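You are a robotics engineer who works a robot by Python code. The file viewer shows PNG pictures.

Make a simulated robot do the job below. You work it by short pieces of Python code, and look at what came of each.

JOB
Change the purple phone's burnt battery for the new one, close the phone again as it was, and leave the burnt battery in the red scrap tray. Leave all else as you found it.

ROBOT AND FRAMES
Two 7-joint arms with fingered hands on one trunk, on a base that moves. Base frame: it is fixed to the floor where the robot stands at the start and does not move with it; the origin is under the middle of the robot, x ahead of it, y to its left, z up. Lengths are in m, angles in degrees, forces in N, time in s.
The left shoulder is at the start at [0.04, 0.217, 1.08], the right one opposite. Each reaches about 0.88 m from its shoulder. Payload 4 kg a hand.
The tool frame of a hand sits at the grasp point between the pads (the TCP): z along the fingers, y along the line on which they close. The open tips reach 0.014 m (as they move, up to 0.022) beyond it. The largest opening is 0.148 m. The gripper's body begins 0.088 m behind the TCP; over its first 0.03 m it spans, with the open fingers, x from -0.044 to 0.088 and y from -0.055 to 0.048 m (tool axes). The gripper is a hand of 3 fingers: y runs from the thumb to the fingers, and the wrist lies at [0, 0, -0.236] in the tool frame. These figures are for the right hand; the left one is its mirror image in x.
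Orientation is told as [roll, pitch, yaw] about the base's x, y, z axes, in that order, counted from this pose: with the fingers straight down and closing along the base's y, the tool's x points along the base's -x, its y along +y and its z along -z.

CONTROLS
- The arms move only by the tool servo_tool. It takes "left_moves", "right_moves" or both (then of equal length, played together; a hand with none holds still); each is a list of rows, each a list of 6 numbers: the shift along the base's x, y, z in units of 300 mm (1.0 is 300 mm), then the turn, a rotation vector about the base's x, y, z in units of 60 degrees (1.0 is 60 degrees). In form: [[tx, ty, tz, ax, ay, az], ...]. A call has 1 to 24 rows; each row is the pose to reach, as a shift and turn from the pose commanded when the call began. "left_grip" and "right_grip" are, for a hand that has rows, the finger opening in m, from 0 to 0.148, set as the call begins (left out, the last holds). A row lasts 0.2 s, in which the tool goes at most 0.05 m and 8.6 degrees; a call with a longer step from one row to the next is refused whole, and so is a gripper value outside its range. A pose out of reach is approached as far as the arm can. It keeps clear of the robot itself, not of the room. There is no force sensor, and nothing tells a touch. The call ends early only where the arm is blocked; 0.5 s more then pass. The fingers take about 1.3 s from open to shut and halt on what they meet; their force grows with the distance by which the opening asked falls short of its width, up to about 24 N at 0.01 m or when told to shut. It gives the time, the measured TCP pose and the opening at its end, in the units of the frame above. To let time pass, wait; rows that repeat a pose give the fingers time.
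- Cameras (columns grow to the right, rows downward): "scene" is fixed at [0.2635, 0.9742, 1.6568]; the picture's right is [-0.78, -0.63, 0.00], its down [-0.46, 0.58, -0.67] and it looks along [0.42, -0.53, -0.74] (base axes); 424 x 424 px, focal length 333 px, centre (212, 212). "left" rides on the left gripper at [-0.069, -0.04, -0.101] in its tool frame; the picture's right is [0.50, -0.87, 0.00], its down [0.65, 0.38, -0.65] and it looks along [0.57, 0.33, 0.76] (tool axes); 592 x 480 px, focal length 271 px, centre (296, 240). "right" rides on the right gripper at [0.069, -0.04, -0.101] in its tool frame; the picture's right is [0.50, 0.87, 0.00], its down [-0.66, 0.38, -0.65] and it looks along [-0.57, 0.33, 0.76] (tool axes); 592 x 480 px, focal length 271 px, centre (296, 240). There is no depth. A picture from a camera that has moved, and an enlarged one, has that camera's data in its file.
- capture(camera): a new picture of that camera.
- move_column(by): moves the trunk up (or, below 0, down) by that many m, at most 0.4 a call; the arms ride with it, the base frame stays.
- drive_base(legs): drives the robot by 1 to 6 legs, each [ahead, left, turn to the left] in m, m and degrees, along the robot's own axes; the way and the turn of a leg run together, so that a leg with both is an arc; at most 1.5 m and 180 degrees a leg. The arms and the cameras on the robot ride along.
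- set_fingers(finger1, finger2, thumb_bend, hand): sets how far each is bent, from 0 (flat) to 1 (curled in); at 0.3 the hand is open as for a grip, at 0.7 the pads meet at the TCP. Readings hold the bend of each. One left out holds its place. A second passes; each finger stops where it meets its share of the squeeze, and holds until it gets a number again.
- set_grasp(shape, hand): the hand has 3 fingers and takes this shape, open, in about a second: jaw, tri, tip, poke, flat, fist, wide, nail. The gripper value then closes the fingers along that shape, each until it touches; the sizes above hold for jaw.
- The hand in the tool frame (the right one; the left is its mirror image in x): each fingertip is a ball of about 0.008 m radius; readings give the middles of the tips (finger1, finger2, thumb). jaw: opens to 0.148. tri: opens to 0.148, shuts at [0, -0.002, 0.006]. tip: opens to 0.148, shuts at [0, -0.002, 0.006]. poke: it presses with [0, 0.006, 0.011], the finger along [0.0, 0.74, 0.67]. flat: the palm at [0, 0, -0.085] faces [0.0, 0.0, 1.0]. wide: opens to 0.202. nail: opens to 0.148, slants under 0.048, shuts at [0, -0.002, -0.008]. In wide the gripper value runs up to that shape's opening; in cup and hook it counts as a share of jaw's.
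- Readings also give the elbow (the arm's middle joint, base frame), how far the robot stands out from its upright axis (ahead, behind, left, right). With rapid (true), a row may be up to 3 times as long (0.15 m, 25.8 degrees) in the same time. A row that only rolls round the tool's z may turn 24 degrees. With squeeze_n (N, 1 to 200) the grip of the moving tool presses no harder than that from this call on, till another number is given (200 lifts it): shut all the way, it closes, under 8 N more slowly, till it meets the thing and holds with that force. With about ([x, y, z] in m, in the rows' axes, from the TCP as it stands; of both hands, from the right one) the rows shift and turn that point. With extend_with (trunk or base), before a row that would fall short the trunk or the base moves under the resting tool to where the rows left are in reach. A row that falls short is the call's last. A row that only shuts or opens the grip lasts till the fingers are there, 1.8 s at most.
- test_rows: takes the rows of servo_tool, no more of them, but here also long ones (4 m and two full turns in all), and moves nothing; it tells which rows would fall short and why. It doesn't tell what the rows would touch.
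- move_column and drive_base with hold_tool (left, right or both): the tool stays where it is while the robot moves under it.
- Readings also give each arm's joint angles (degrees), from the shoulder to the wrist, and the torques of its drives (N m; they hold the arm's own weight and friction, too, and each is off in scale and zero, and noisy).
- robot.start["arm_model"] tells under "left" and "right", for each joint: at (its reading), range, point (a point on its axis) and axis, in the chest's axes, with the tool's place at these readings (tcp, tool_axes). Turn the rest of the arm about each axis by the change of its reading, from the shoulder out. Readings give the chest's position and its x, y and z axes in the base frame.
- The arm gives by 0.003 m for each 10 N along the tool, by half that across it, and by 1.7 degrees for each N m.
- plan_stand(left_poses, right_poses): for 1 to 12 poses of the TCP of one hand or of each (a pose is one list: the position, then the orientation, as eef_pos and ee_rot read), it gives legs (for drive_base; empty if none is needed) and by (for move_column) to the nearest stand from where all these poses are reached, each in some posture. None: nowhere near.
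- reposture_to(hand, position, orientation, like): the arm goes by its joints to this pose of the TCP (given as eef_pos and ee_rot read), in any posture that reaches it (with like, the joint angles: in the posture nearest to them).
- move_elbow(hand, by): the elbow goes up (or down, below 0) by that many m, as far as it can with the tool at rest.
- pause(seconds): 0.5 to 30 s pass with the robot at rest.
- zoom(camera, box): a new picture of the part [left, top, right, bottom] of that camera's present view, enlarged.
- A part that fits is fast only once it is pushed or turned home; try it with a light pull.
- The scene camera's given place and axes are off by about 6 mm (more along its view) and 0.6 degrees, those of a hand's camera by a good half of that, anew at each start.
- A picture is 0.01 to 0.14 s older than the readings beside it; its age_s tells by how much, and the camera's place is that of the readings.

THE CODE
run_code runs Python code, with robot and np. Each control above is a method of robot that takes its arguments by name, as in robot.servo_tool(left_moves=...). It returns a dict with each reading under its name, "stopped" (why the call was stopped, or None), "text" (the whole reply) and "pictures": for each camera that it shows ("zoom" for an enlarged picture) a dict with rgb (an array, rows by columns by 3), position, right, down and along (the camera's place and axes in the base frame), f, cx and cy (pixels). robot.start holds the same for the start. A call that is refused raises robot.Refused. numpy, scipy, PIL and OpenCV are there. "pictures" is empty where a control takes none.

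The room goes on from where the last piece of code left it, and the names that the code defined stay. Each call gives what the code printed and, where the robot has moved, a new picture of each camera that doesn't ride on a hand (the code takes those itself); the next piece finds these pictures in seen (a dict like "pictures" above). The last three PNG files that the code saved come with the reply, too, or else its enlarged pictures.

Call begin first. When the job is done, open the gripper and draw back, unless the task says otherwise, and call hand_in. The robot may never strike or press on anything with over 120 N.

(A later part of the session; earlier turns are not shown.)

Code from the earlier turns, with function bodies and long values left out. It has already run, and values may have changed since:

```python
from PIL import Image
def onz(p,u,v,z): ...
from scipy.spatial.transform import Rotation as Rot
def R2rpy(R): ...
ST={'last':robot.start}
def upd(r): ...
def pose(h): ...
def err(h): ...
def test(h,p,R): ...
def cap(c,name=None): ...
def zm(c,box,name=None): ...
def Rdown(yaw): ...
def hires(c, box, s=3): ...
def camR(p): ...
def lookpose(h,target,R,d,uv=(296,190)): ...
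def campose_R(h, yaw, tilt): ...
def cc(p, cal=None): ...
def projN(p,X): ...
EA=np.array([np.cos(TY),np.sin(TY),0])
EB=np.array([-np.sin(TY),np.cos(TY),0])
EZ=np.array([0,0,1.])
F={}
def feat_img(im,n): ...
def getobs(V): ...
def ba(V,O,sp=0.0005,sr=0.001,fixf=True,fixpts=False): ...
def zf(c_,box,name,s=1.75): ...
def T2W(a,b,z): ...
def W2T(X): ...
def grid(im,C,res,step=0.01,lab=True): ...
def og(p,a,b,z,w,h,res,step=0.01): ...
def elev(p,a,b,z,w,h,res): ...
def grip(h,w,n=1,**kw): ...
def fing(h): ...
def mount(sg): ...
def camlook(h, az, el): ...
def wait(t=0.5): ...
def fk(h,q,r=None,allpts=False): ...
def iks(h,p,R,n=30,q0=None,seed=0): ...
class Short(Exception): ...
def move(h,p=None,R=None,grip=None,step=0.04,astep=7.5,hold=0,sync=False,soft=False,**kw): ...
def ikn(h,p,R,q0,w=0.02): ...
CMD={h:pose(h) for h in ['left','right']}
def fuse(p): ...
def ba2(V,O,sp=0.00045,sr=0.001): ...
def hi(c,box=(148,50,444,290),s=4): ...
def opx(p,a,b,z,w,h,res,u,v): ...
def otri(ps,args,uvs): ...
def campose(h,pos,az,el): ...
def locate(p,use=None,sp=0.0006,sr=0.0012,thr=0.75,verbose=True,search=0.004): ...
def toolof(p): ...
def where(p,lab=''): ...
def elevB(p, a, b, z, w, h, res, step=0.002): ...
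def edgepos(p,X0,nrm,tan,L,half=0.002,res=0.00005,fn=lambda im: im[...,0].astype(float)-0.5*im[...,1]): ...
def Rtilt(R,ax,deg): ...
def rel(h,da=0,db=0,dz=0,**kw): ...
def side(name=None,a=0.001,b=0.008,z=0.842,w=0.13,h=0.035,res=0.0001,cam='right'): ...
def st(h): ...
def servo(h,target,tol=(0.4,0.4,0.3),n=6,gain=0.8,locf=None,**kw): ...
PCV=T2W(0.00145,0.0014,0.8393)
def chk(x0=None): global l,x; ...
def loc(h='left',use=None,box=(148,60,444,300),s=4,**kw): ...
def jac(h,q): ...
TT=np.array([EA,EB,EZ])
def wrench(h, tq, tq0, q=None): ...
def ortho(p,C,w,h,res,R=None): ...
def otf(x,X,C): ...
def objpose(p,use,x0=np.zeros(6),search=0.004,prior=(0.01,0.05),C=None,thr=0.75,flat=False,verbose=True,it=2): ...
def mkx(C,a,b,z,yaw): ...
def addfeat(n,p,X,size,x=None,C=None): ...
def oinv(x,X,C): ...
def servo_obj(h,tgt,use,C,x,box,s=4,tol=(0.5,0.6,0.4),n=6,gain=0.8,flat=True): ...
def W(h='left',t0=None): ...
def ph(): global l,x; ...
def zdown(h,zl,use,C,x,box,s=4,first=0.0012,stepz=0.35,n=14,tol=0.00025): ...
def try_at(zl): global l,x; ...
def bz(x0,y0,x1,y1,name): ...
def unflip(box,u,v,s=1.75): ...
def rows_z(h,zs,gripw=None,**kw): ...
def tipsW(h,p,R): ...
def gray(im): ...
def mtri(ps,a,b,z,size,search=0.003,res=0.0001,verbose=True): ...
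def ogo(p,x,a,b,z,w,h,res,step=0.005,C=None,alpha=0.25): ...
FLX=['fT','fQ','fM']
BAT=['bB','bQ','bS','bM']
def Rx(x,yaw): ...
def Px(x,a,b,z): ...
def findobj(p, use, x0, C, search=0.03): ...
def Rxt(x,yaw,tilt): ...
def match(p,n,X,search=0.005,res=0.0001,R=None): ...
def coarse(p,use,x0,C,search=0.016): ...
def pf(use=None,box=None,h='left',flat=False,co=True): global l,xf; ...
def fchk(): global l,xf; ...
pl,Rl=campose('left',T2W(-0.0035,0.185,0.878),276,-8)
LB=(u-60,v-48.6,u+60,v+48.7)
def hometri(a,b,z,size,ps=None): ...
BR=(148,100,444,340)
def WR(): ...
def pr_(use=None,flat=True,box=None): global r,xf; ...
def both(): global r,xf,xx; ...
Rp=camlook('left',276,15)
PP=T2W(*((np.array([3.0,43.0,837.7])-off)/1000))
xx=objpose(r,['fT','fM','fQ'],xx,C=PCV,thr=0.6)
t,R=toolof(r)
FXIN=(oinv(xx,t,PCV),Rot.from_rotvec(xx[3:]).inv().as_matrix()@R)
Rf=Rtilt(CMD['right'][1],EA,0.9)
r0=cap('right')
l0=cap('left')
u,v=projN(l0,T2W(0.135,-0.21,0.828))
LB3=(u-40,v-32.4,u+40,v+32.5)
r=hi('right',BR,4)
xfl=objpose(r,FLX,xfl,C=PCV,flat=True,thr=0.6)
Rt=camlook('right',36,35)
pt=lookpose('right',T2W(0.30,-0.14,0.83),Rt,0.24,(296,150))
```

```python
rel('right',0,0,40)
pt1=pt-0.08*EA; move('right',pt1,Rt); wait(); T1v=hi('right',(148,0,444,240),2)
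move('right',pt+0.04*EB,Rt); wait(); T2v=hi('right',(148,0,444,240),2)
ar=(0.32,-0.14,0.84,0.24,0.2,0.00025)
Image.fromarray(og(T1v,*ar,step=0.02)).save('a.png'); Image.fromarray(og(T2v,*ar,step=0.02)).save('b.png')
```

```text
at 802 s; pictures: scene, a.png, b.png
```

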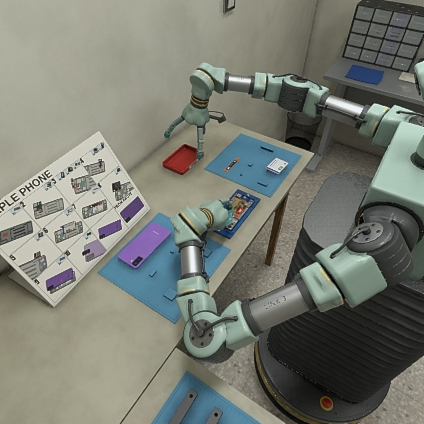

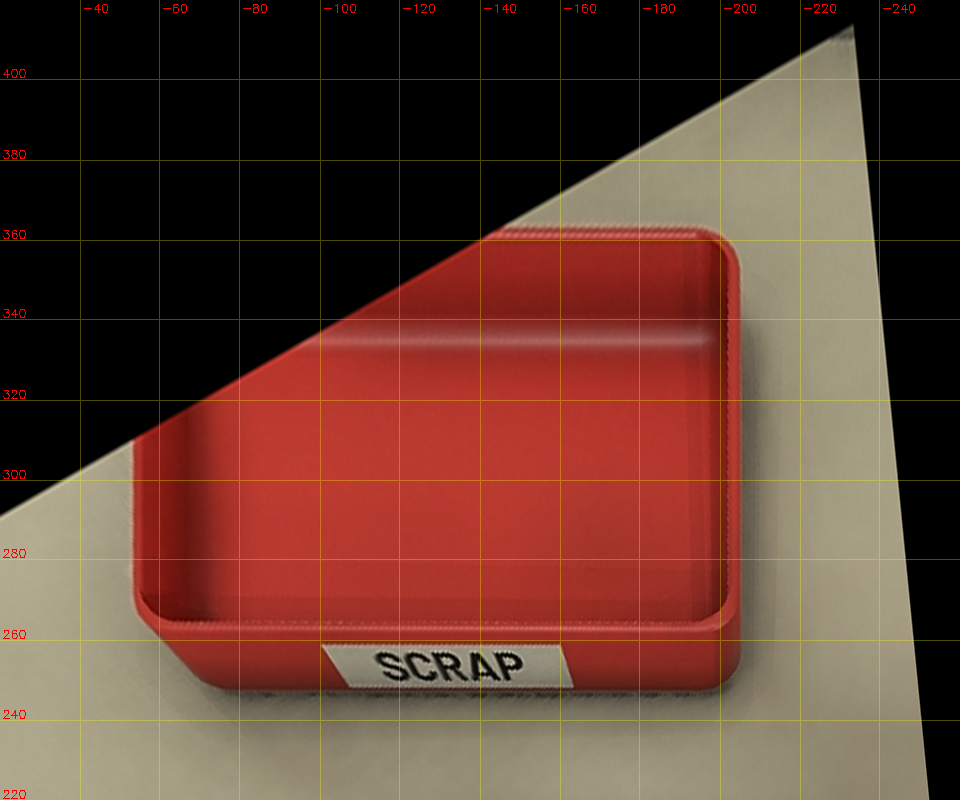

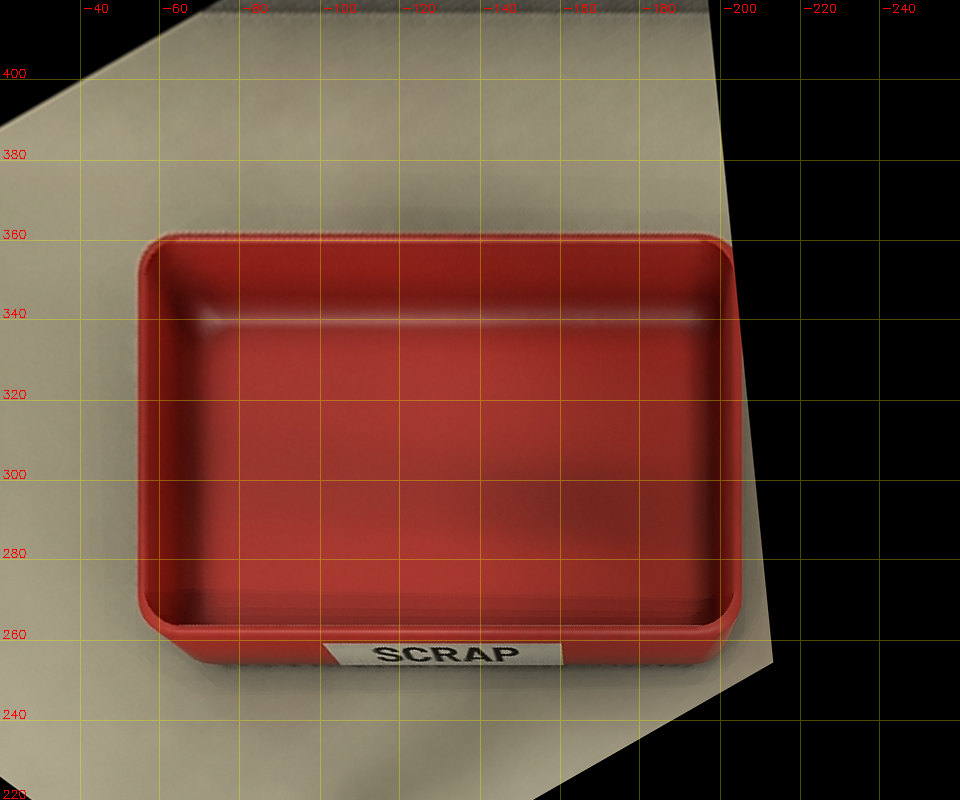

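```python
move('right',T2W(0.1,-0.08,0.92),Rdown(6),grip=0.058)
move('right',T2W(0.00145,-0.0217,0.875),Rdown(6)); wait(1.0); fing('right')
BR=(148,80,444,320)
r=hi('right',BR,4); xf=np.array([0.0004,0.0013,0,0,0,0.])
for n in ['vib','k1','k2','k3','k6','usb','bQ','bM','bS','bB','cC','cQ','spg','spk','SR']:
    X=otf(xf,F[n],PCV) if n[0]!='S' else F[n]; uv,s=match(r,n,X,search=0.003)
    print(n,round(float(s),2),None if uv is None else np.round(TT@(onz(cc(r),*uv,X[2])-X)*1000,2))
Image.fromarray(r['rgb']).save('r.png'); zf('left',LB,'a.png')
```

```text
right jaw w 0.0585 bend [0.54, 0.54, 0.54] r [37.2 36.8 37.4] z [6.3 5.9 5.6] xy [ 31.8  19.3 -32.1  17.9  -0.2 -37.4]
vib 0.83 [ 0.5  -0.62  0.  ]
k1 0.92 [ 0.53 -0.75  0.  ]
k2 0.93 [ 0.57 -0.7   0.  ]
k3 0.83 [ 0.64 -1.17  0.  ]
k6 0.5 [ 0.6  -0.16  0.  ]
usb 0.88 [ 0.66 -1.37  0.  ]
bQ 0.95 [ 0.56 -0.46  0.  ]
bM 0.94 [ 0.8  -0.42  0.  ]
bS 0.96 [ 0.77 -0.19  0.  ]
bB 0.96 [ 0.55 -0.26  0.  ]
cC 0.84 [0.69 0.07 0.  ]
cQ 0.96 [0.57 0.02 0.  ]
spg 0.0 None
spk 0.3 [-1.07  2.14  0.  ]
SR 0.95 [ 0.57 -0.4   0.  ]
at 806 s; pictures: scene, r.png, a.png
```

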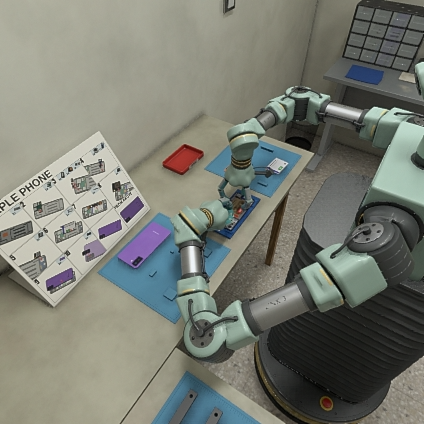

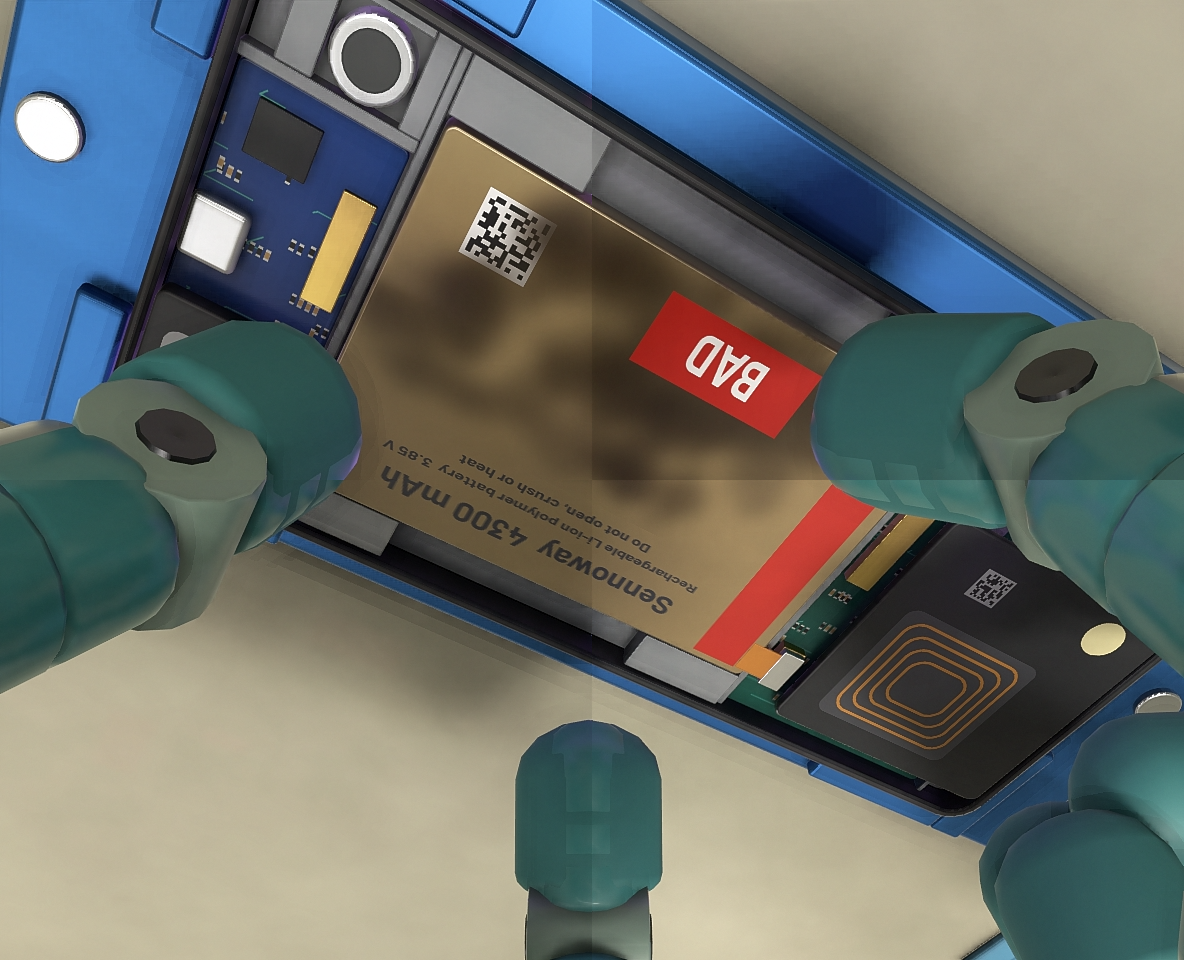

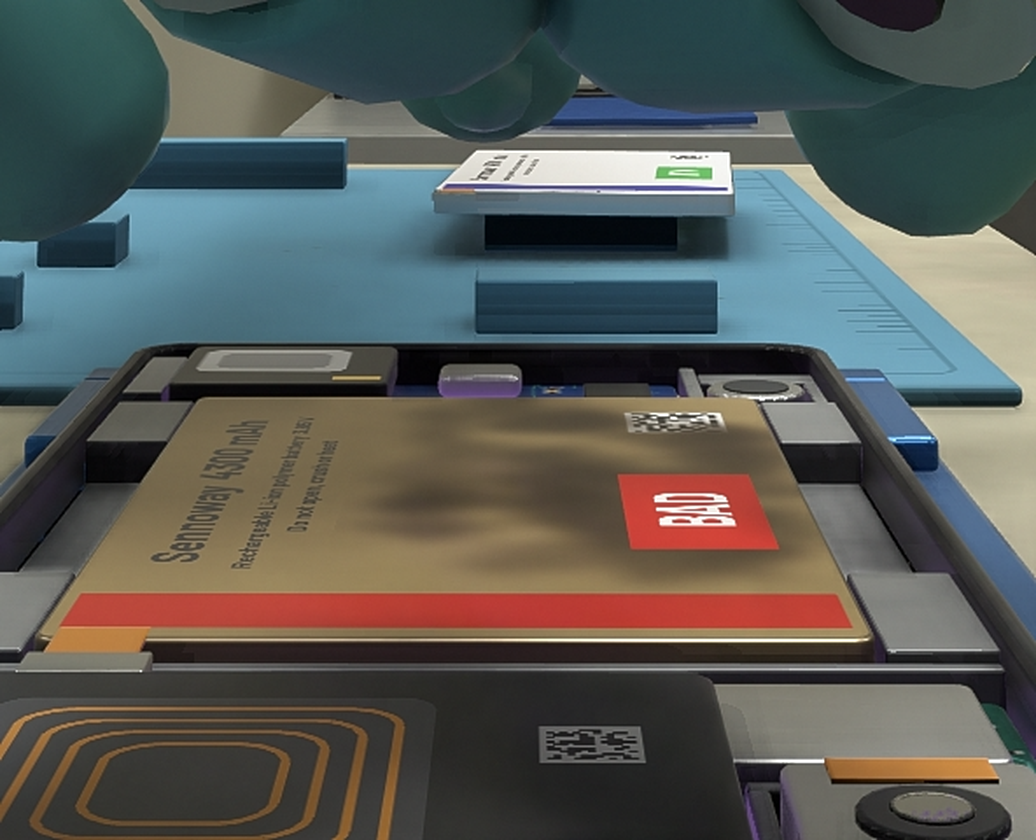

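```python
UR=['vib','k1','k2','bQ','bM','bS','bB','cC','cQ']
r,xf=servo_obj('right',(0.00145,-0.0220,0.856),UR,PCV,xf,BR,tol=(0.4,0.7,1.0),n=5)
TQR=list(ST['last']['right_joint torques'])
r,xf=zdown('right',0.8512,UR,PCV,xf,BR); print(WR())
for i in range(7):
    rel('right',0,0,-0.7); wait(); pr_()
    if WR()[2]<-2.5: break
fing('right')
u,v=projN(cap('left'),T2W(0.0015,-0.005,0.842)); LB4=(u-66,v-53.5,u+66,v+53.5); zf('left',LB4,'a.png'); Image.fromarray(r['rgb']).save('r.png')
```

```text
in obj [  1.2  -20.3  874.92] yaw [-0.58 -0.05  6.21] cmd [  1.45 -21.7  875.  ]
in obj [  1.66 -22.85 859.3 ] yaw [-0.53 -0.05  6.21] cmd [  1.65 -23.06 859.86]
in obj [  1.77 -23.39 856.65] yaw [-0.49  0.    6.22] cmd [  1.65 -22.38 857.22]
in obj [  1.43 -22.21 856.31] yaw [-0.5  -0.01  6.2 ] cmd [  1.39 -21.27 856.7 ]
in obj [  0.4  -21.57 851.23] steps 5
[ 0.6 -1.4 -2.7]
   in obj [  1.6  -22.   850.61] [-0.55  0.02  6.12] cmd [  1.4 -21.3 850.7] F [-0.4 -1.4 -2.7]
right jaw w 0.0583 bend [0.55, 0.55, 0.54] r [37.1 37.5 37.4] z [5.5 6.1 5.6] xy [ 32.3  18.3 -32.4  18.9  -0.2 -37.4]
at 817 s; pictures: scene, a.png, r.png
```

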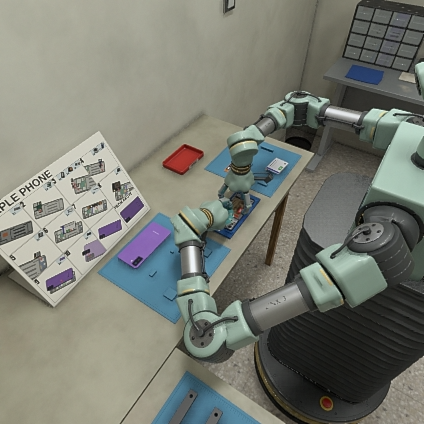

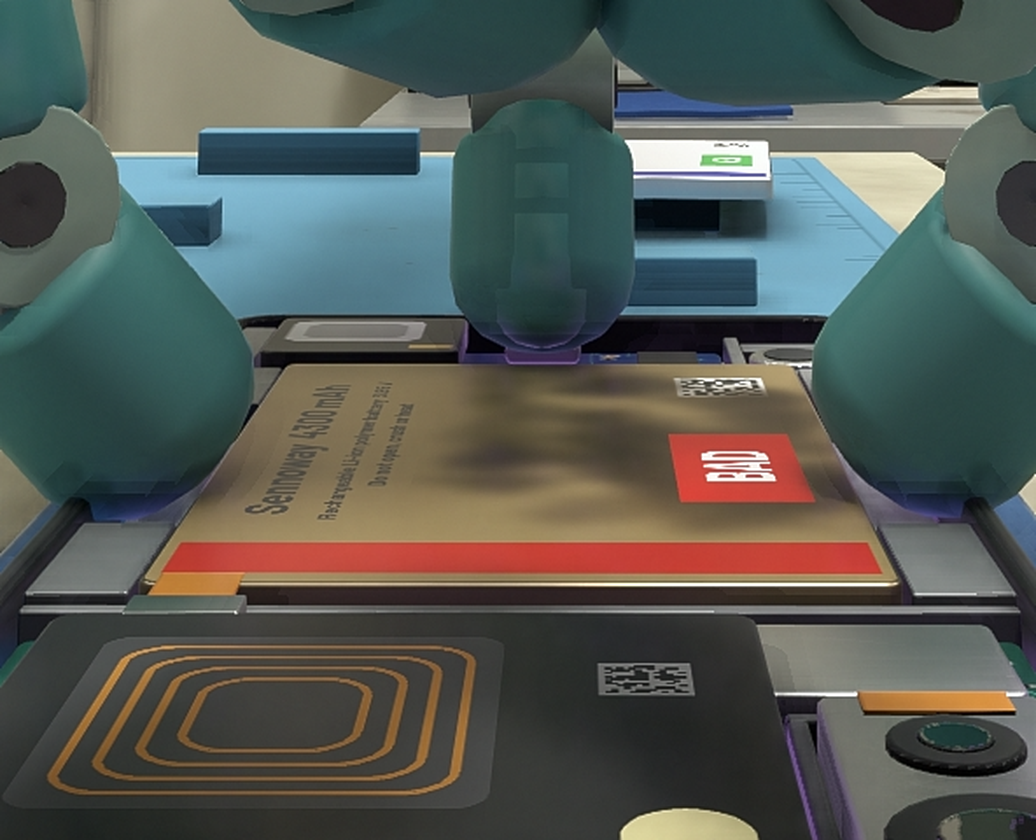

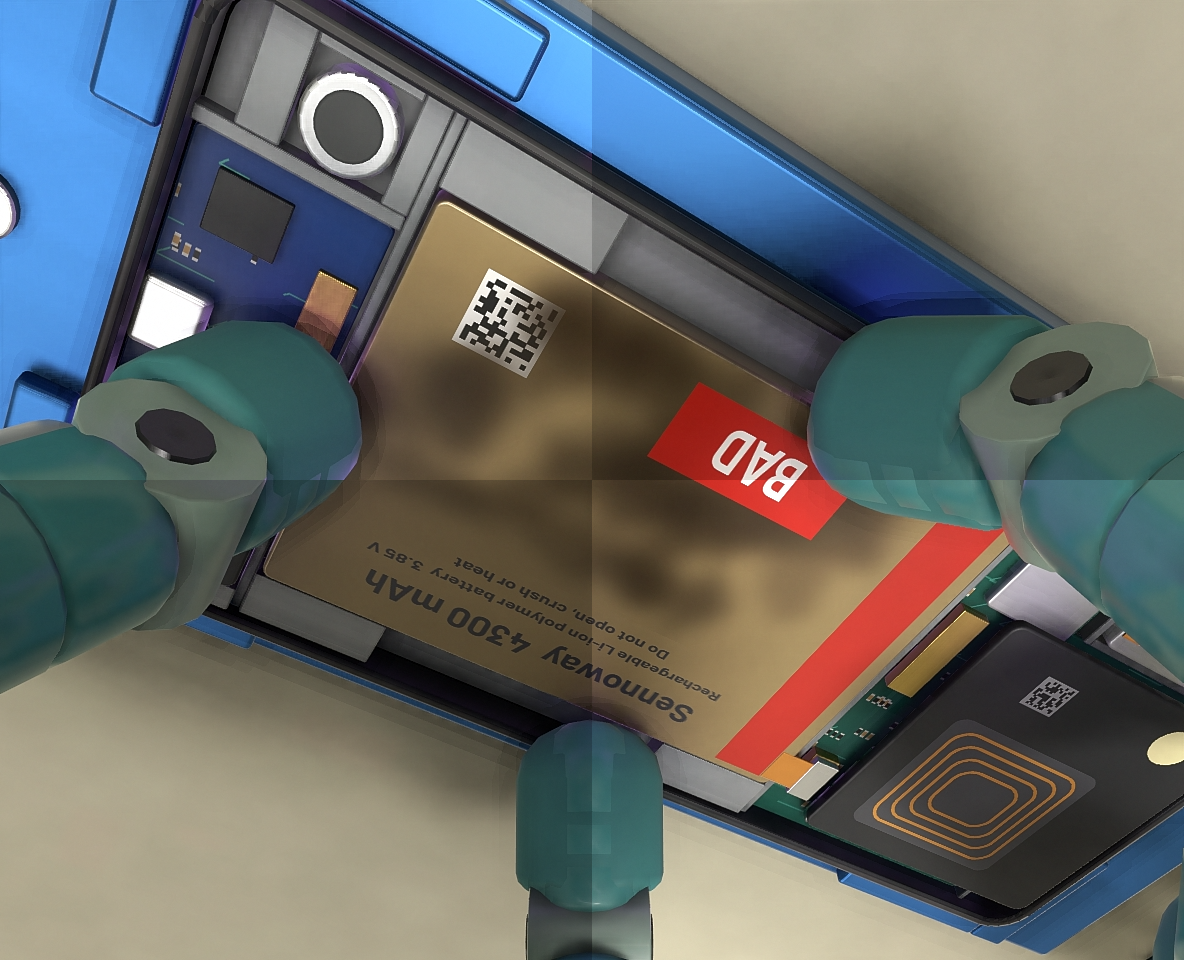

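```python
move('right',CMD['right'][0]+EZ*(-0.0017),Rtilt(CMD['right'][1],EA,1.5),step=0.002); wait(); pr_(); fing('right')
grip('right',0,n=2,squeeze_n=8); fing('right'); pr_()
zf('left',LB4,'a.png'); Image.fromarray(r['rgb']).save('r.png')
```

```text
in obj [  2.04 -22.38 849.96] [1.18 0.1  5.98] cmd [  1.4 -21.3 849. ] F [ 0.6  0.2 -3.4]
right jaw w 0.0584 bend [0.55, 0.55, 0.54] r [37.1 36.9 37.4] z [5.5 5.6 5.6] xy [ 32.3  18.3 -31.6  19.   -0.2 -37.4]
right jaw w 0.0473 bend [0.56, 0.56, 0.58] r [34.6 34.2 28.8] z [6.6 6.5 5.7] xy [ 29.9  17.4 -30.1  16.3  -0.9 -28.8]
   in obj [  1.66 -24.09 849.8 ] [ 0.81 -0.06  5.93] cmd [  1.4 -21.3 849. ] F [-0.9  2.2 -3.8]
at 819 s; pictures: scene, a.png, r.png
```

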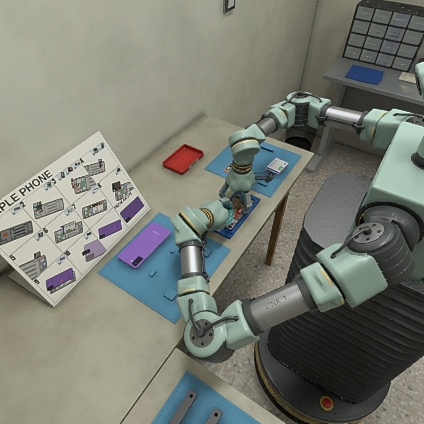

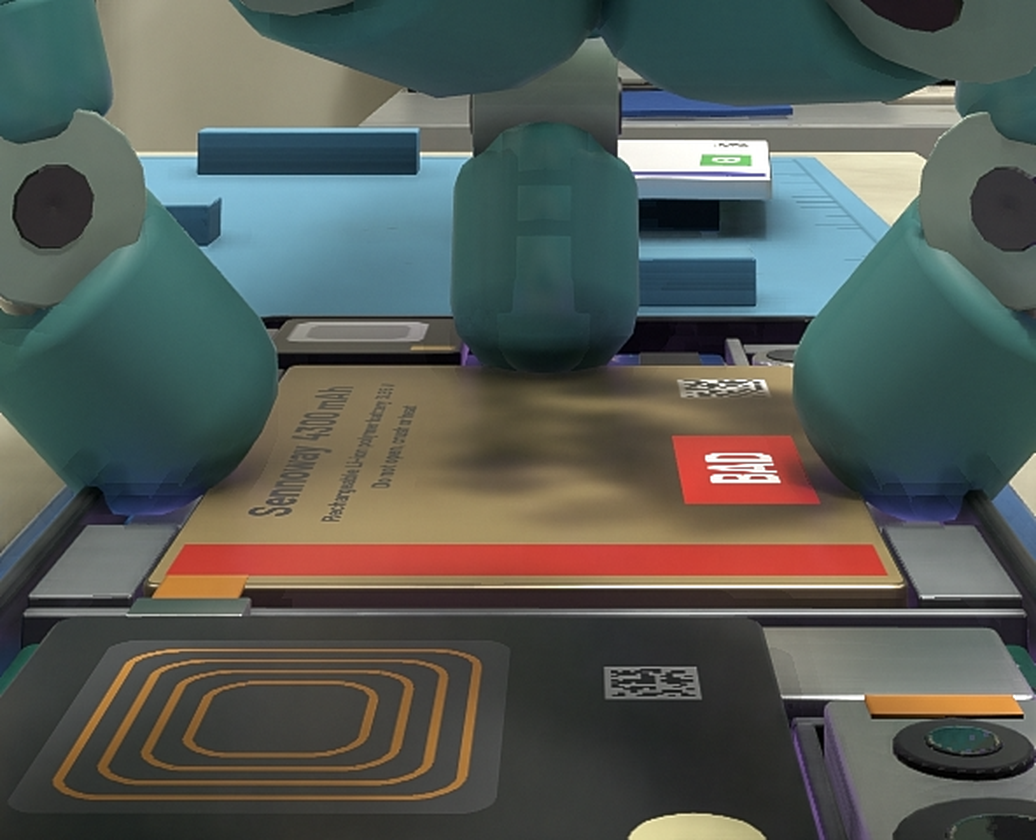

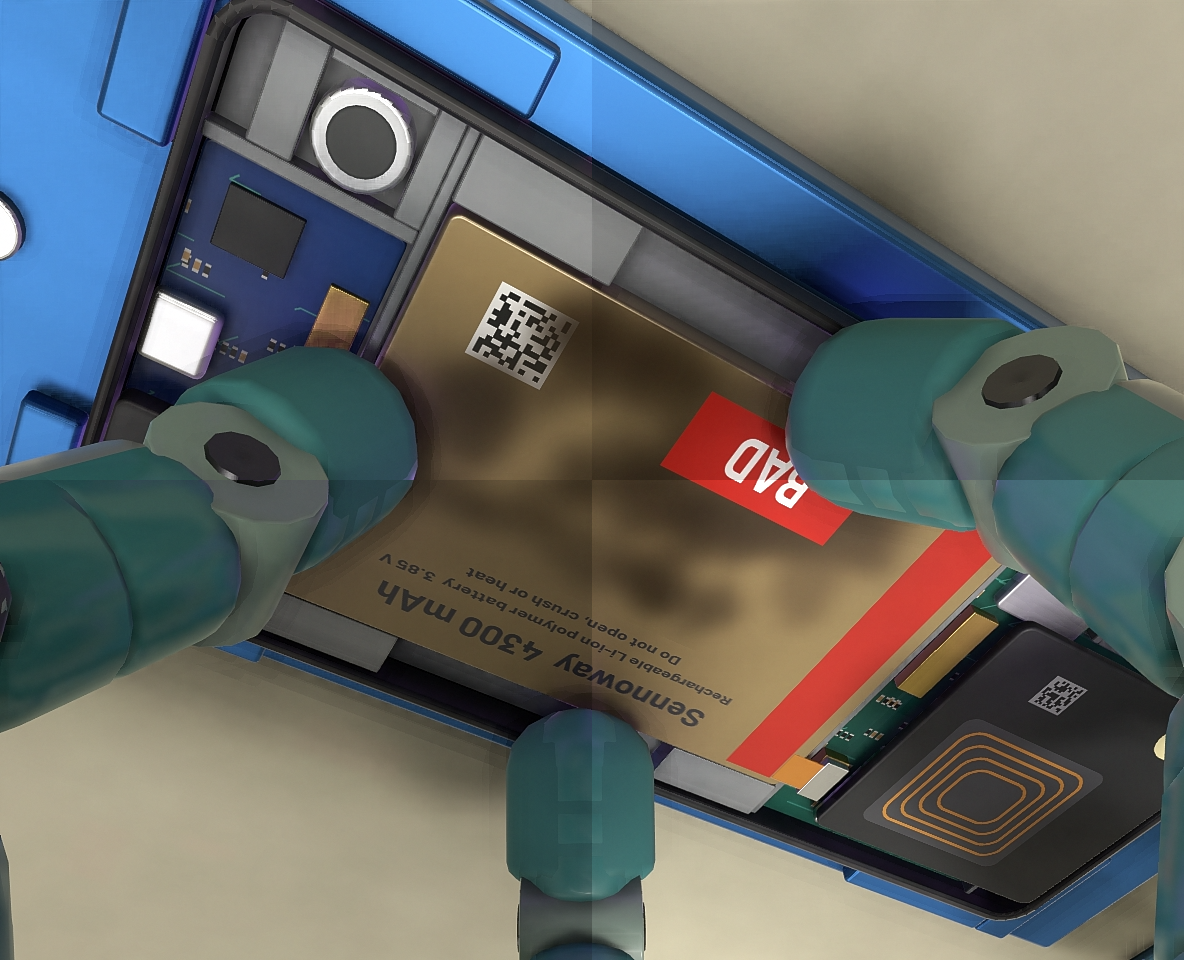

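```python
PP2=PP+0.007*EB-0.002*EA
print(test('left',PP2+EZ*0.01,Rp))
move('left',T2W(0.0,0.062,0.875),Rp,step=0.02,astep=6); move('left',PP2+EZ*0.005,Rp,step=0.006); wait()
TQ1=list(ST['last']['left_joint torques'])
rel('left',0,0,-7,step=0.003); print(W()[0])
for i in range(6):
    rel('left',0,0,-1.5,step=0.002); f=W()[0]; print(np.round(W2T(CMD['left'][0])[2]*1000,1),f)
    if f[2]<-12: break
UF=['vib','k1','k2','k6','cQ','usb']
def both(use=BAT):
    global r,xf,xx
    r=hi('right',BR,4); xf=objpose(r,UF,xf,C=PCV,thr=0.7,flat=True,verbose=False); t,R=toolof(r); print('   tcp in frame',np.round(W2T(oinv(xf,t,PCV))*1000,2),'F',WR())
    d=[]
    for n in use:
        X=otf(xf,F[n],PCV); uv,s=match(r,n,X,search=0.008); d.append((n,round(float(s),2),None if uv is None else np.round(TT@(onz(cc(r),*uv,X[2])-X)*1000,2)[:2]))
    print('   ',d); fing('right')
both(); Image.fromarray(r['rgb']).save('r.png')
```

```text
every row is in reach
left fingertips at the last pose, as now bent (base frame): [[0.679, 0.381, 0.856], [0.686, 0.374, 0.862], [0.692, 0.384, 0.856]]
[-2.   0.9 -4.8]
849.6 [ 1.1 -0.5 -8.2]
848.1 [ 1.3 -1.5 -9.7]
846.6 [  1.1  -1.2 -13.2]
   tcp in frame [  1.18 -24.27 850.05] F [ 0.3  2.4 -3.3]
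    [('bB', 0.83, array([-0.3 ,  0.32])), ('bQ', 0.98, array([-0.1 ,  0.17])), ('bS', 0.83, array([-0.25,  0.64])), ('bM', 0.95, array([0.01, 0.46]))]
right jaw w 0.0481 bend [0.56, 0.56, 0.58] r [34.4 34.2 28.8] z [5.5 6.5 5.7] xy [ 30.1  16.7 -30.1  16.3  -0.9 -28.8]
at 825 s; pictures: scene, r.png
```

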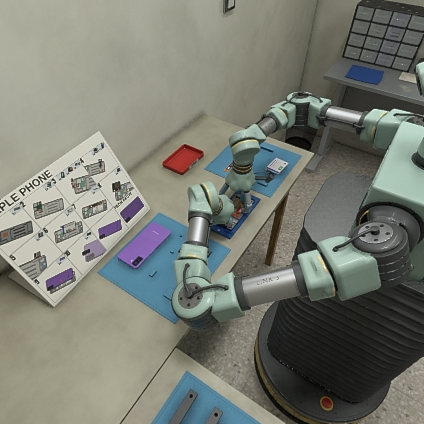

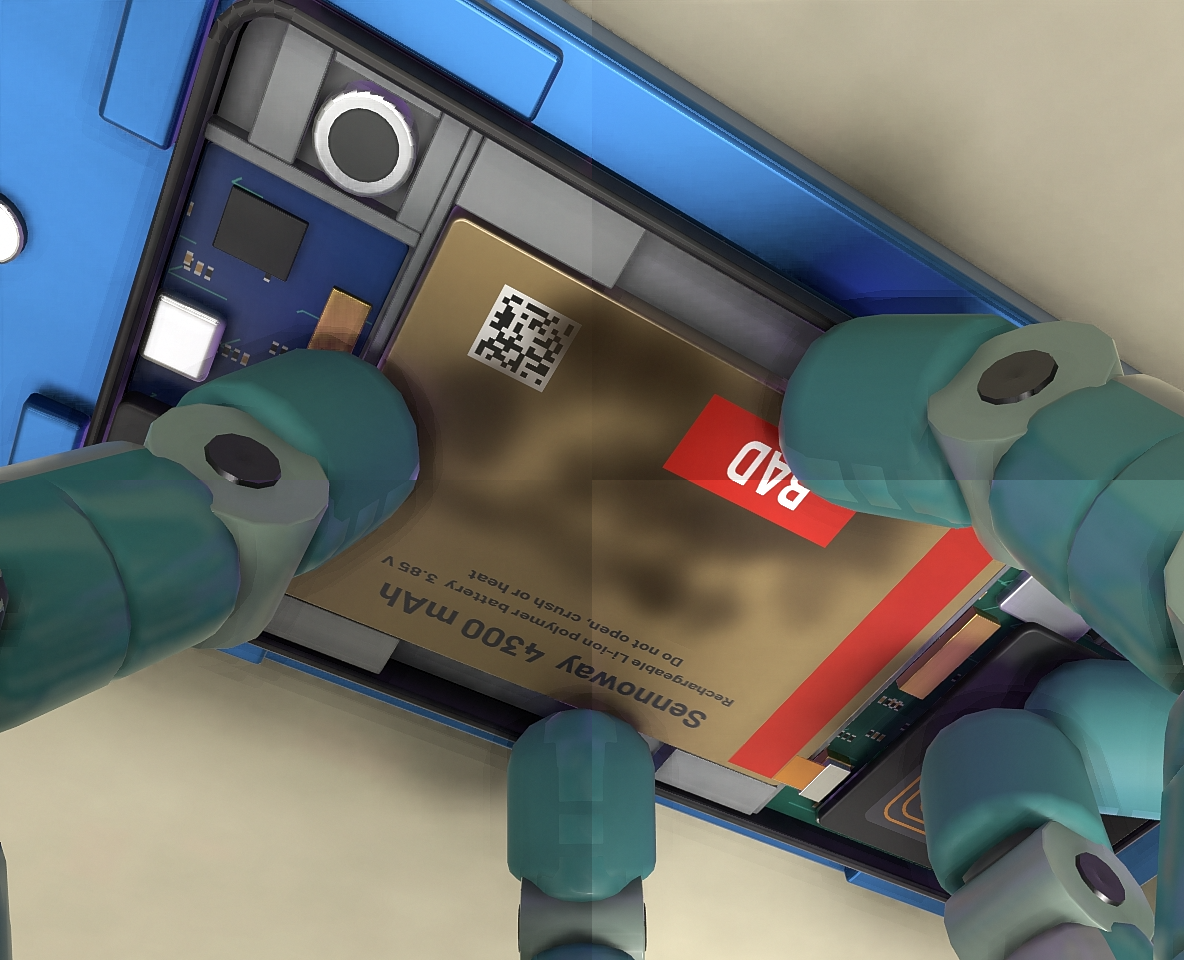

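```python
rel('right',0,-1.2,2.2,step=0.001); both()
for i in range(2):
    rel('right',0,0,1.3,step=0.001); both()
Image.fromarray(r['rgb']).save('r.png')
```

```text
tcp in frame [  1.15 -24.59 849.91] F [-2.  -0.7 -0.1]
    [('bB', 0.82, array([-0.39,  0.27])), ('bQ', 0.95, array([-0.16,  0.17])), ('bS', 0.85, array([-0.43,  0.59])), ('bM', 0.96, array([-0.11,  0.48]))]
right jaw w 0.0481 bend [0.56, 0.56, 0.58] r [34.4 34.3 28.8] z [5.5 5.9 5.7] xy [ 30.1  16.7 -30.2  16.2  -0.9 -28.8]
   tcp in frame [  1.02 -25.33 849.99] F [-1.4  3.   4.3]
    [('bB', 0.66, array([-0.47, -0.19])), ('bQ', 0.98, array([-0.28, -0.29])), ('bS', 0.88, array([-0.53,  0.15])), ('bM', 0.94, array([-0.26,  0.03]))]
right jaw w 0.0472 bend [0.57, 0.56, 0.58] r [33.  33.5 28.8] z [6.4 6.4 5.7] xy [ 30.1  13.5 -29.3  16.3   0.2 -28.8]
   tcp in frame [  0.82 -23.5  854.14] F [ 0.  -0.7  2.6]
    [('bB', 0.6, array([1.2 , 4.12])), ('bQ', 0.86, array([1.08, 2.63])), ('bS', 0.81, array([2.57, 5.01])), ('bM', 0.85, array([2.4 , 3.24]))]
right jaw w 0.0454 bend [0.57, 0.56, 0.59] r [33.  33.5 26.5] z [6.4 6.4 5.6] xy [ 30.1  13.5 -29.3  16.3   0.2 -26.5]
at 827 s; pictures: scene, r.png
```

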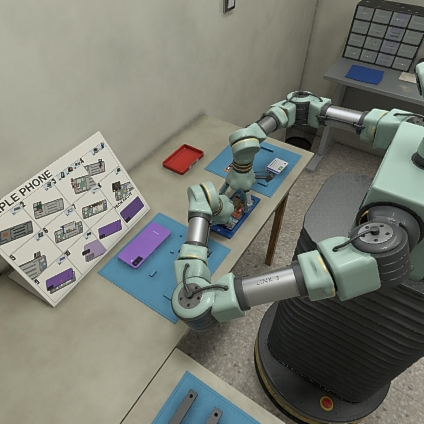

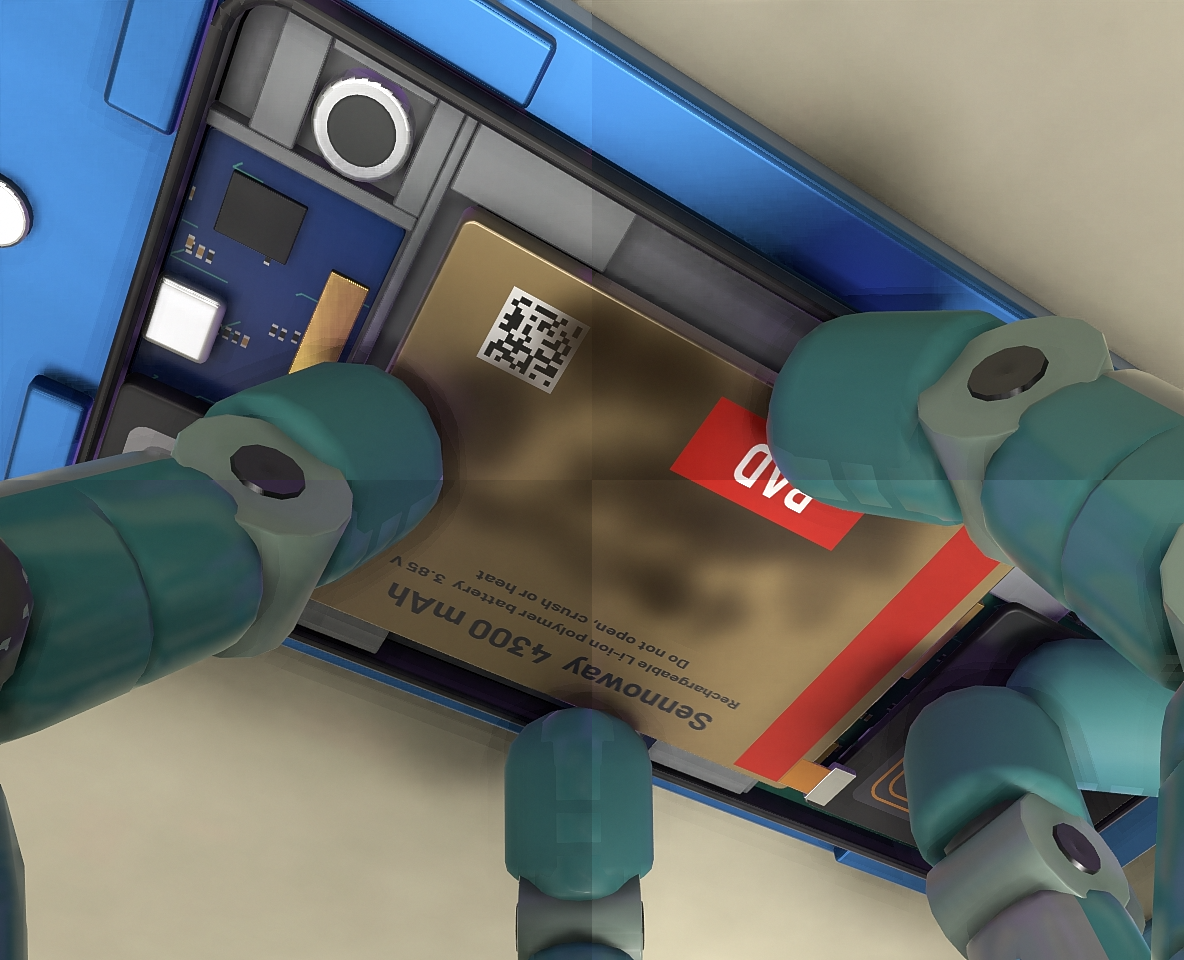

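```python
rel('right',0,0,5,step=0.002)
rel('left',0,3,13,step=0.004); move('left',pl,Rl,step=0.02)
fing('right'); r=hi('right',BR,4)
xb=xf.copy(); xb[2]+=0.009; xb=objpose(r,BAT,xb,C=PCV,thr=0.6); t,R=toolof(r)
BIN=(oinv(xb,t,PCV),Rot.from_rotvec(xb[3:]).inv().as_matrix()@R); print(W2T(BIN[0])*1000,R2rpy(BIN[1]))
zf('left',LB4,'a.png')
for yaw in (6,40,60,96):
    print(yaw,test('right',T2W(0.3095,-0.138,0.845),Rdown(yaw))[:300])
```

```text
right jaw w 0.0454 bend [0.57, 0.56, 0.59] r [33.  33.5 26.5] z [6.4 6.4 5.6] xy [ 30.1  13.5 -29.3  16.3   0.2 -26.5]
obj ['bB', 'bQ', 'bS', 'bM'] at [  1.56   4.53 847.76] shift [0.11 3.13 8.46] yaw,pitch,roll [0.17 0.08 0.95] res 0.29
[  1.5232 -25.3901 850.1457] [ 0.1191 -0.1281  5.9366]
6 right hand would fall short: row 7, 8, 9 (row 7: the arm is stretched; short by 0.022 m and 0.0 degrees; no clear posture reaches the last pose from here; it does with the base 0.2 m ahead and 0.0 to the left; with extend_with the robot looks for a place from which the rows are in reach)
right finge
40 right hand would fall short: row 7, 8, 9 (row 7: the arm is stretched; short by 0.021 m and 2.0 degrees; no clear posture reaches the last pose from here; it does with the base 0.2 m ahead and 0.0 to the left; with extend_with the robot looks for a place from which the rows are in reach)
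right finge
60 right hand would fall short: row 7, 8, 9 (row 7: the arm is stretched; short by 0.021 m and 4.0 degrees; no clear posture reaches the last pose from here; it does with the base 0.2 m ahead and 0.0 to the left; with extend_with the robot looks for a place from which the rows are in reach)
right finge
96 right hand would fall short: row 10, 11, 12, 13 (row 10: the arm is stretched; short by 0.02 m and 5.0 degrees; no clear posture reaches the last pose from here; it does with the base 0.2 m ahead and 0.0 to the left; with extend_with the robot looks for a place from which the rows are in reach)
righ
at 831 s; pictures: scene, a.png
```

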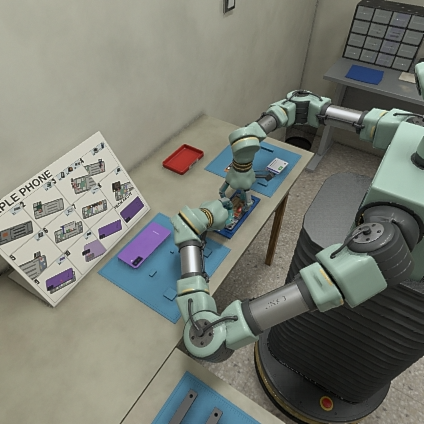

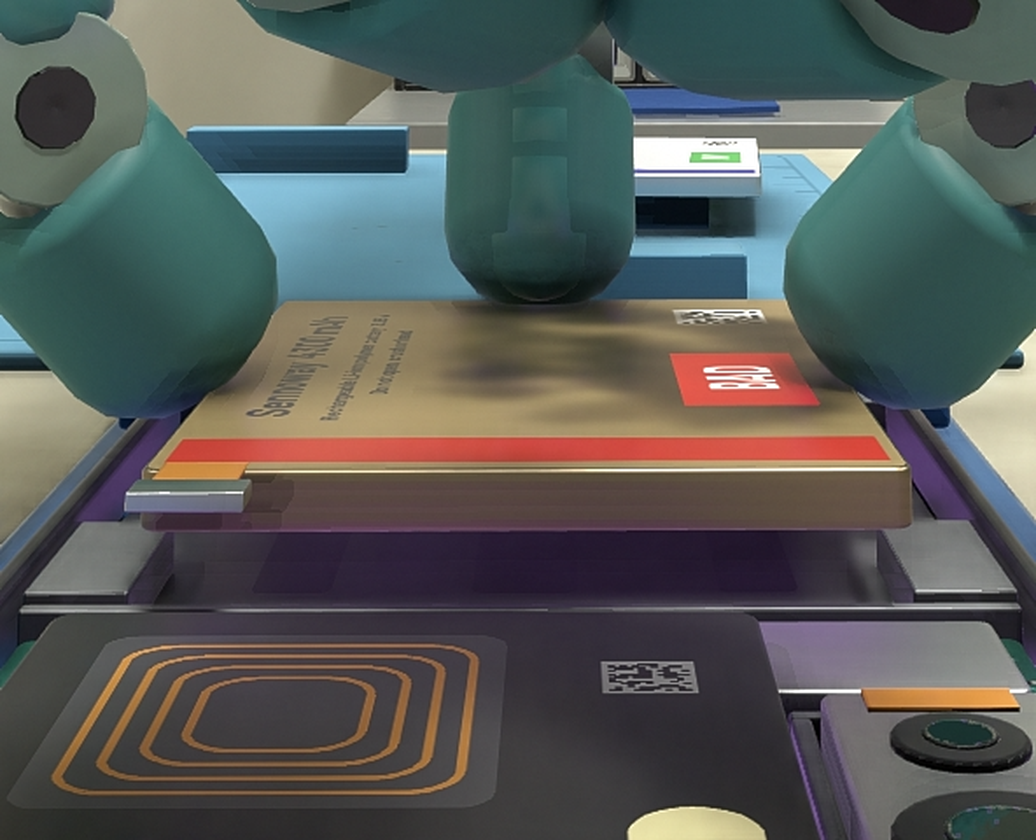

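```python
r_=ST['last']
for k in r_:
    if any(s in k for s in ('base','stands','chest','trunk','column','elbow')): print(k,r_[k])
pT=T2W(0.3095,-0.138,0.842)
print(robot.plan_stand(right_poses=[[float(v) for v in list(pT)+[0,0,6]]])['text'])
print(T2W(-0.075,0,0.82))
s=zm('scene',(200,150,424,374)); Image.fromarray(s['rgb']).resize((900,900),Image.LANCZOS).save('s.png')
```

```text
left_elbow [0.4415, 0.7596, 0.9853]
right_elbow [0.6684, 0.0255, 1.0888]
trunk travel left (down, up) [-0.312, 0.193]
stands out [0.523, 0.276, 0.546, 0.343]
chest position [0.2443, 0.2686, 1.1409]
chest axes [[0.9931, 0.1169, -0.0046], [-0.1169, 0.9931, -0.0012], [0.0044, 0.0017, 1.0]]
legs: [[0.15, 0.075, 0.0], [0.0, 0.0, 15.0]]
by: -0.1
[0.6154 0.3242 0.82  ]
at 831 s; pictures: scene, s.png
```

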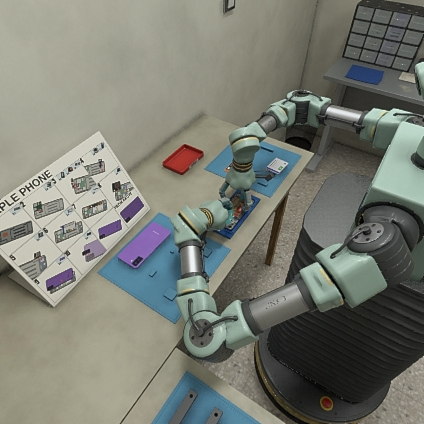

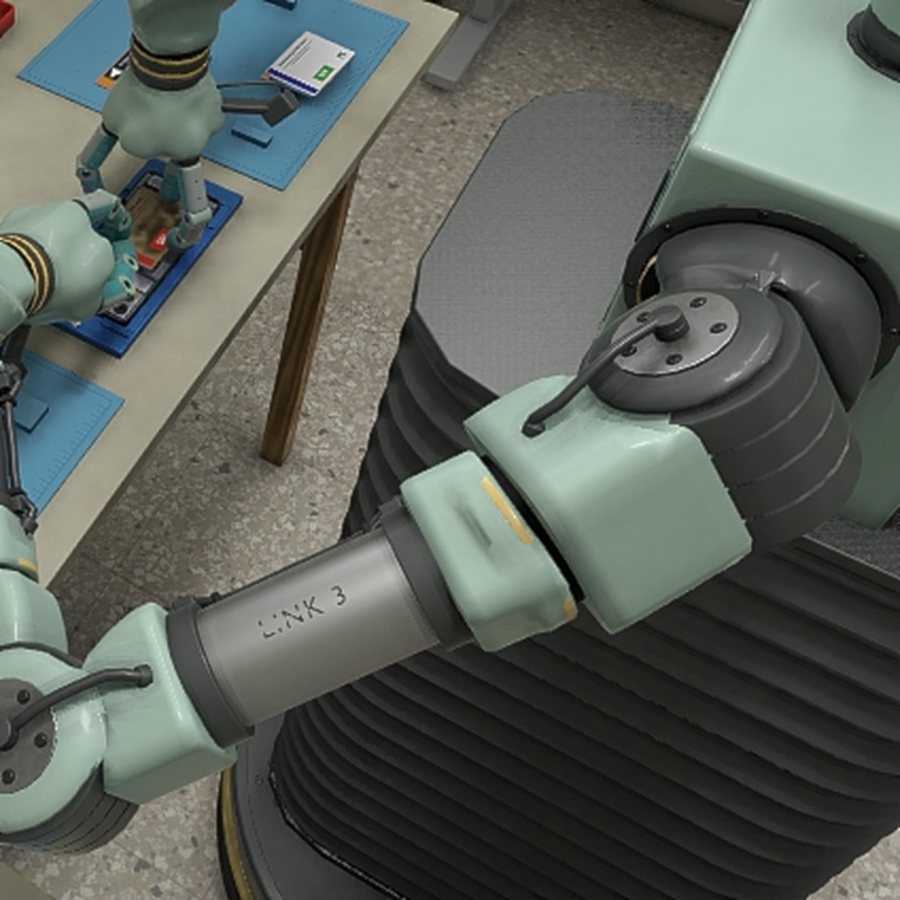

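```python
l0=cap('left'); Image.fromarray(l0['rgb'][::-1,::-1]).resize((1184,960),Image.LANCZOS).save('l.png')
s0=cap('scene')
def spx(u,v): return 200+u/900*224,150+v/900*224
for z in (0.8,0.85,0.9):
    print(z,[np.round(W2T(onz(s0,*spx(u,v),z))*1000) for u,v in [(420,262),(505,120),(412,312),(560,92)]])
print('edge',[np.round(W2T(onz(s0,*spx(u,v),0.8203))*1000) for u,v in [(200,385),(400,90)]], W2T(np.array([0.2387,0.268,0])))
```

```text
0.8 [array([-210., -136.,  800.]), array([-208., -350.,  800.]), array([-226.,  -80.,  800.]), array([-239., -418.,  800.])]
0.85 [array([-219.,  -88.,  850.]), array([-217., -290.,  850.]), array([-233.,  -35.,  850.]), array([-246., -354.,  850.])]
0.9 [array([-227.,  -40.,  900.]), array([-226., -230.,  900.]), array([-241.,    9.,  900.]), array([-253., -290.,  900.])]
edge [array([-119.,   96.,  820.]), array([-113., -313.,  820.])] [-0.4555 -0.0165  0.    ]
at 831 s; pictures: l.png
```

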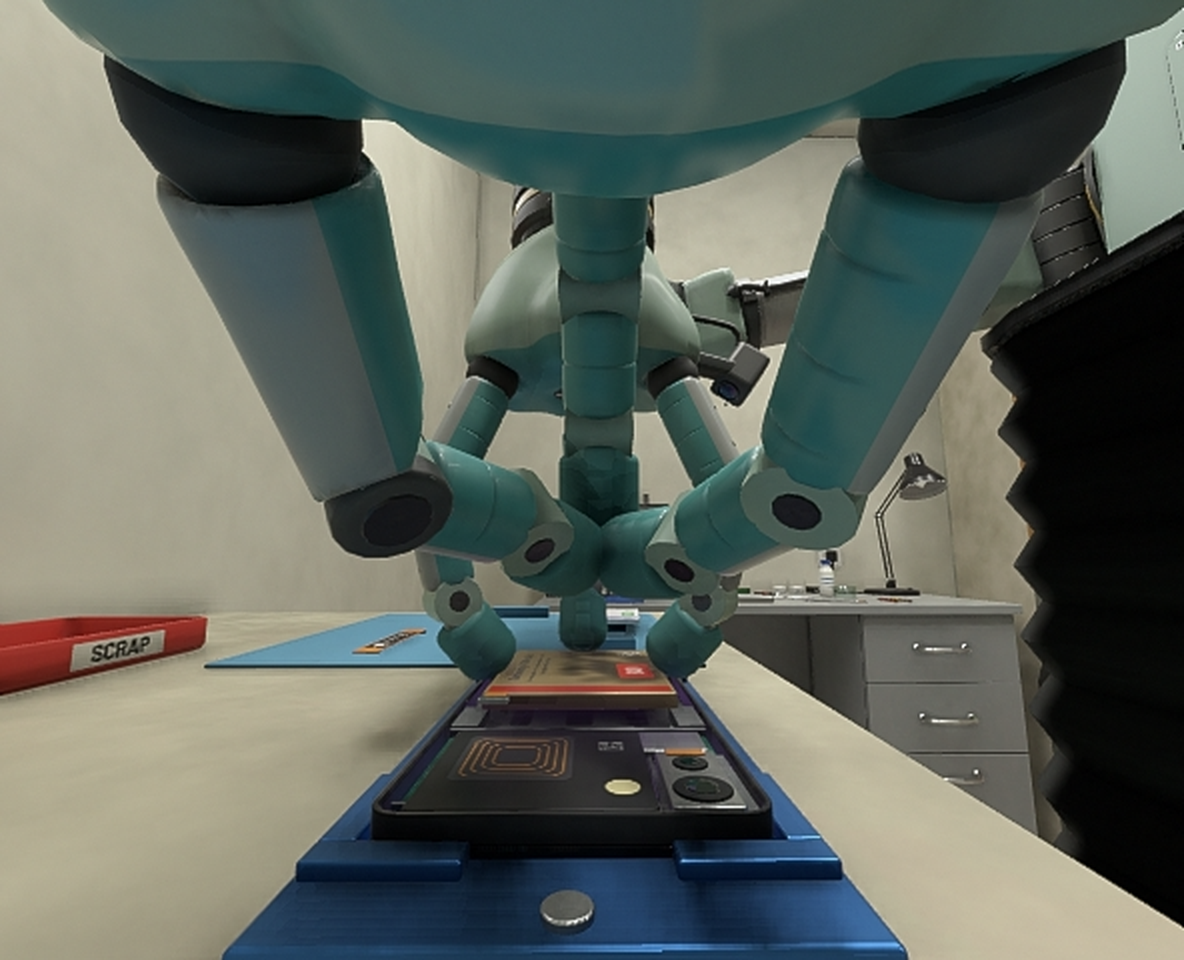

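```python
rel('left',0,40,70)
rel('right',0,0,15,step=0.006); move('right',T2W(0.10,-0.10,0.895),step=0.015)
b0=[k for k in ST['last'] if 'base' in k.lower() or 'robot' in k.lower()]; print(b0)
r_=upd(robot.drive_base(legs=[[0.05,0,0],[0,0,15]])); print(r_['stopped'],r_['chest position'],r_['chest axes'])
CMD['left']=pose('left'); CMD['right']=pose('right'); st('right'); fing('right')
print(test('right',T2W(0.3095,-0.138,0.842),Rdown(6))[:400])
print(test('right',T2W(0.3095,-0.138,0.842),Rdown(30))[:400])
```

```text
['robot x, y, heading']
None [0.2931, 0.275, 1.141] [[0.931, 0.3651, -0.0047], [-0.3651, 0.931, -0.0012], [0.0039, 0.0028, 1.0]]
right tcp [151.7  45.3 895.1] cmd [151.7  45.3 895.1] rot [1.0, -0.2, 20.8] bend [0.57, 0.56, 0.59] tips [[119.1, 50.8, 888.8], [175.8, 68.6, 889.1], [158.2, 19.7, 889.0]] tq [21.06, 0.41, 6.28, 1.01, -0.04, 0.06, 0.08]
right jaw w 0.0453 bend [0.57, 0.56, 0.59] r [33.  33.5 26.5] z [6.4 6.4 5.6] xy [ 30.1  13.5 -29.3  16.3   0.2 -26.5]
every row is in reach
right fingertips at the last pose, as now bent (base frame): [[0.982, 0.237, 0.836], [1.041, 0.245, 0.836], [1.016, 0.2, 0.836]]
every row is in reach
right fingertips at the last pose, as now bent (base frame): [[0.98, 0.224, 0.836], [1.031, 0.255, 0.836], [1.026, 0.203, 0.836]]
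at 838 s; pictures: scene
```

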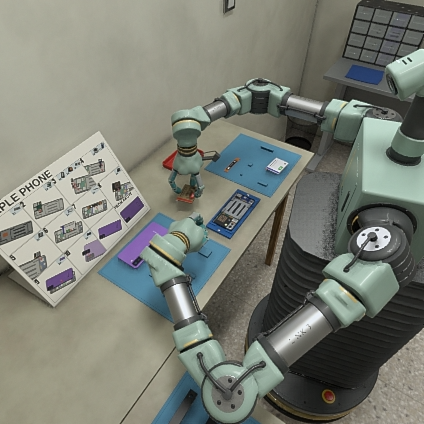

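```python
print(ST['last']['robot x, y, heading'])
Rb=Rdown(6)
move('right',T2W(0.3095,-0.140,0.885),Rb,step=0.015); wait(); fing('right')
r0=hi('right',(0,0,592,480),2)
Image.fromarray(og(r0,0.31,-0.13,0.842,0.22,0.16,0.0002,step=0.01)).save('a.png'); Image.fromarray(r0['rgb']).save('r.png')
```

```text
[0.29, 0.2682, 21.4]
right jaw w 0.0452 bend [0.57, 0.56, 0.59] r [33.  33.5 26.5] z [6.4 6.4 5.6] xy [ 30.1  13.5 -29.3  16.3   0.2 -26.5]
at 843 s; pictures: scene, a.png, r.png
```

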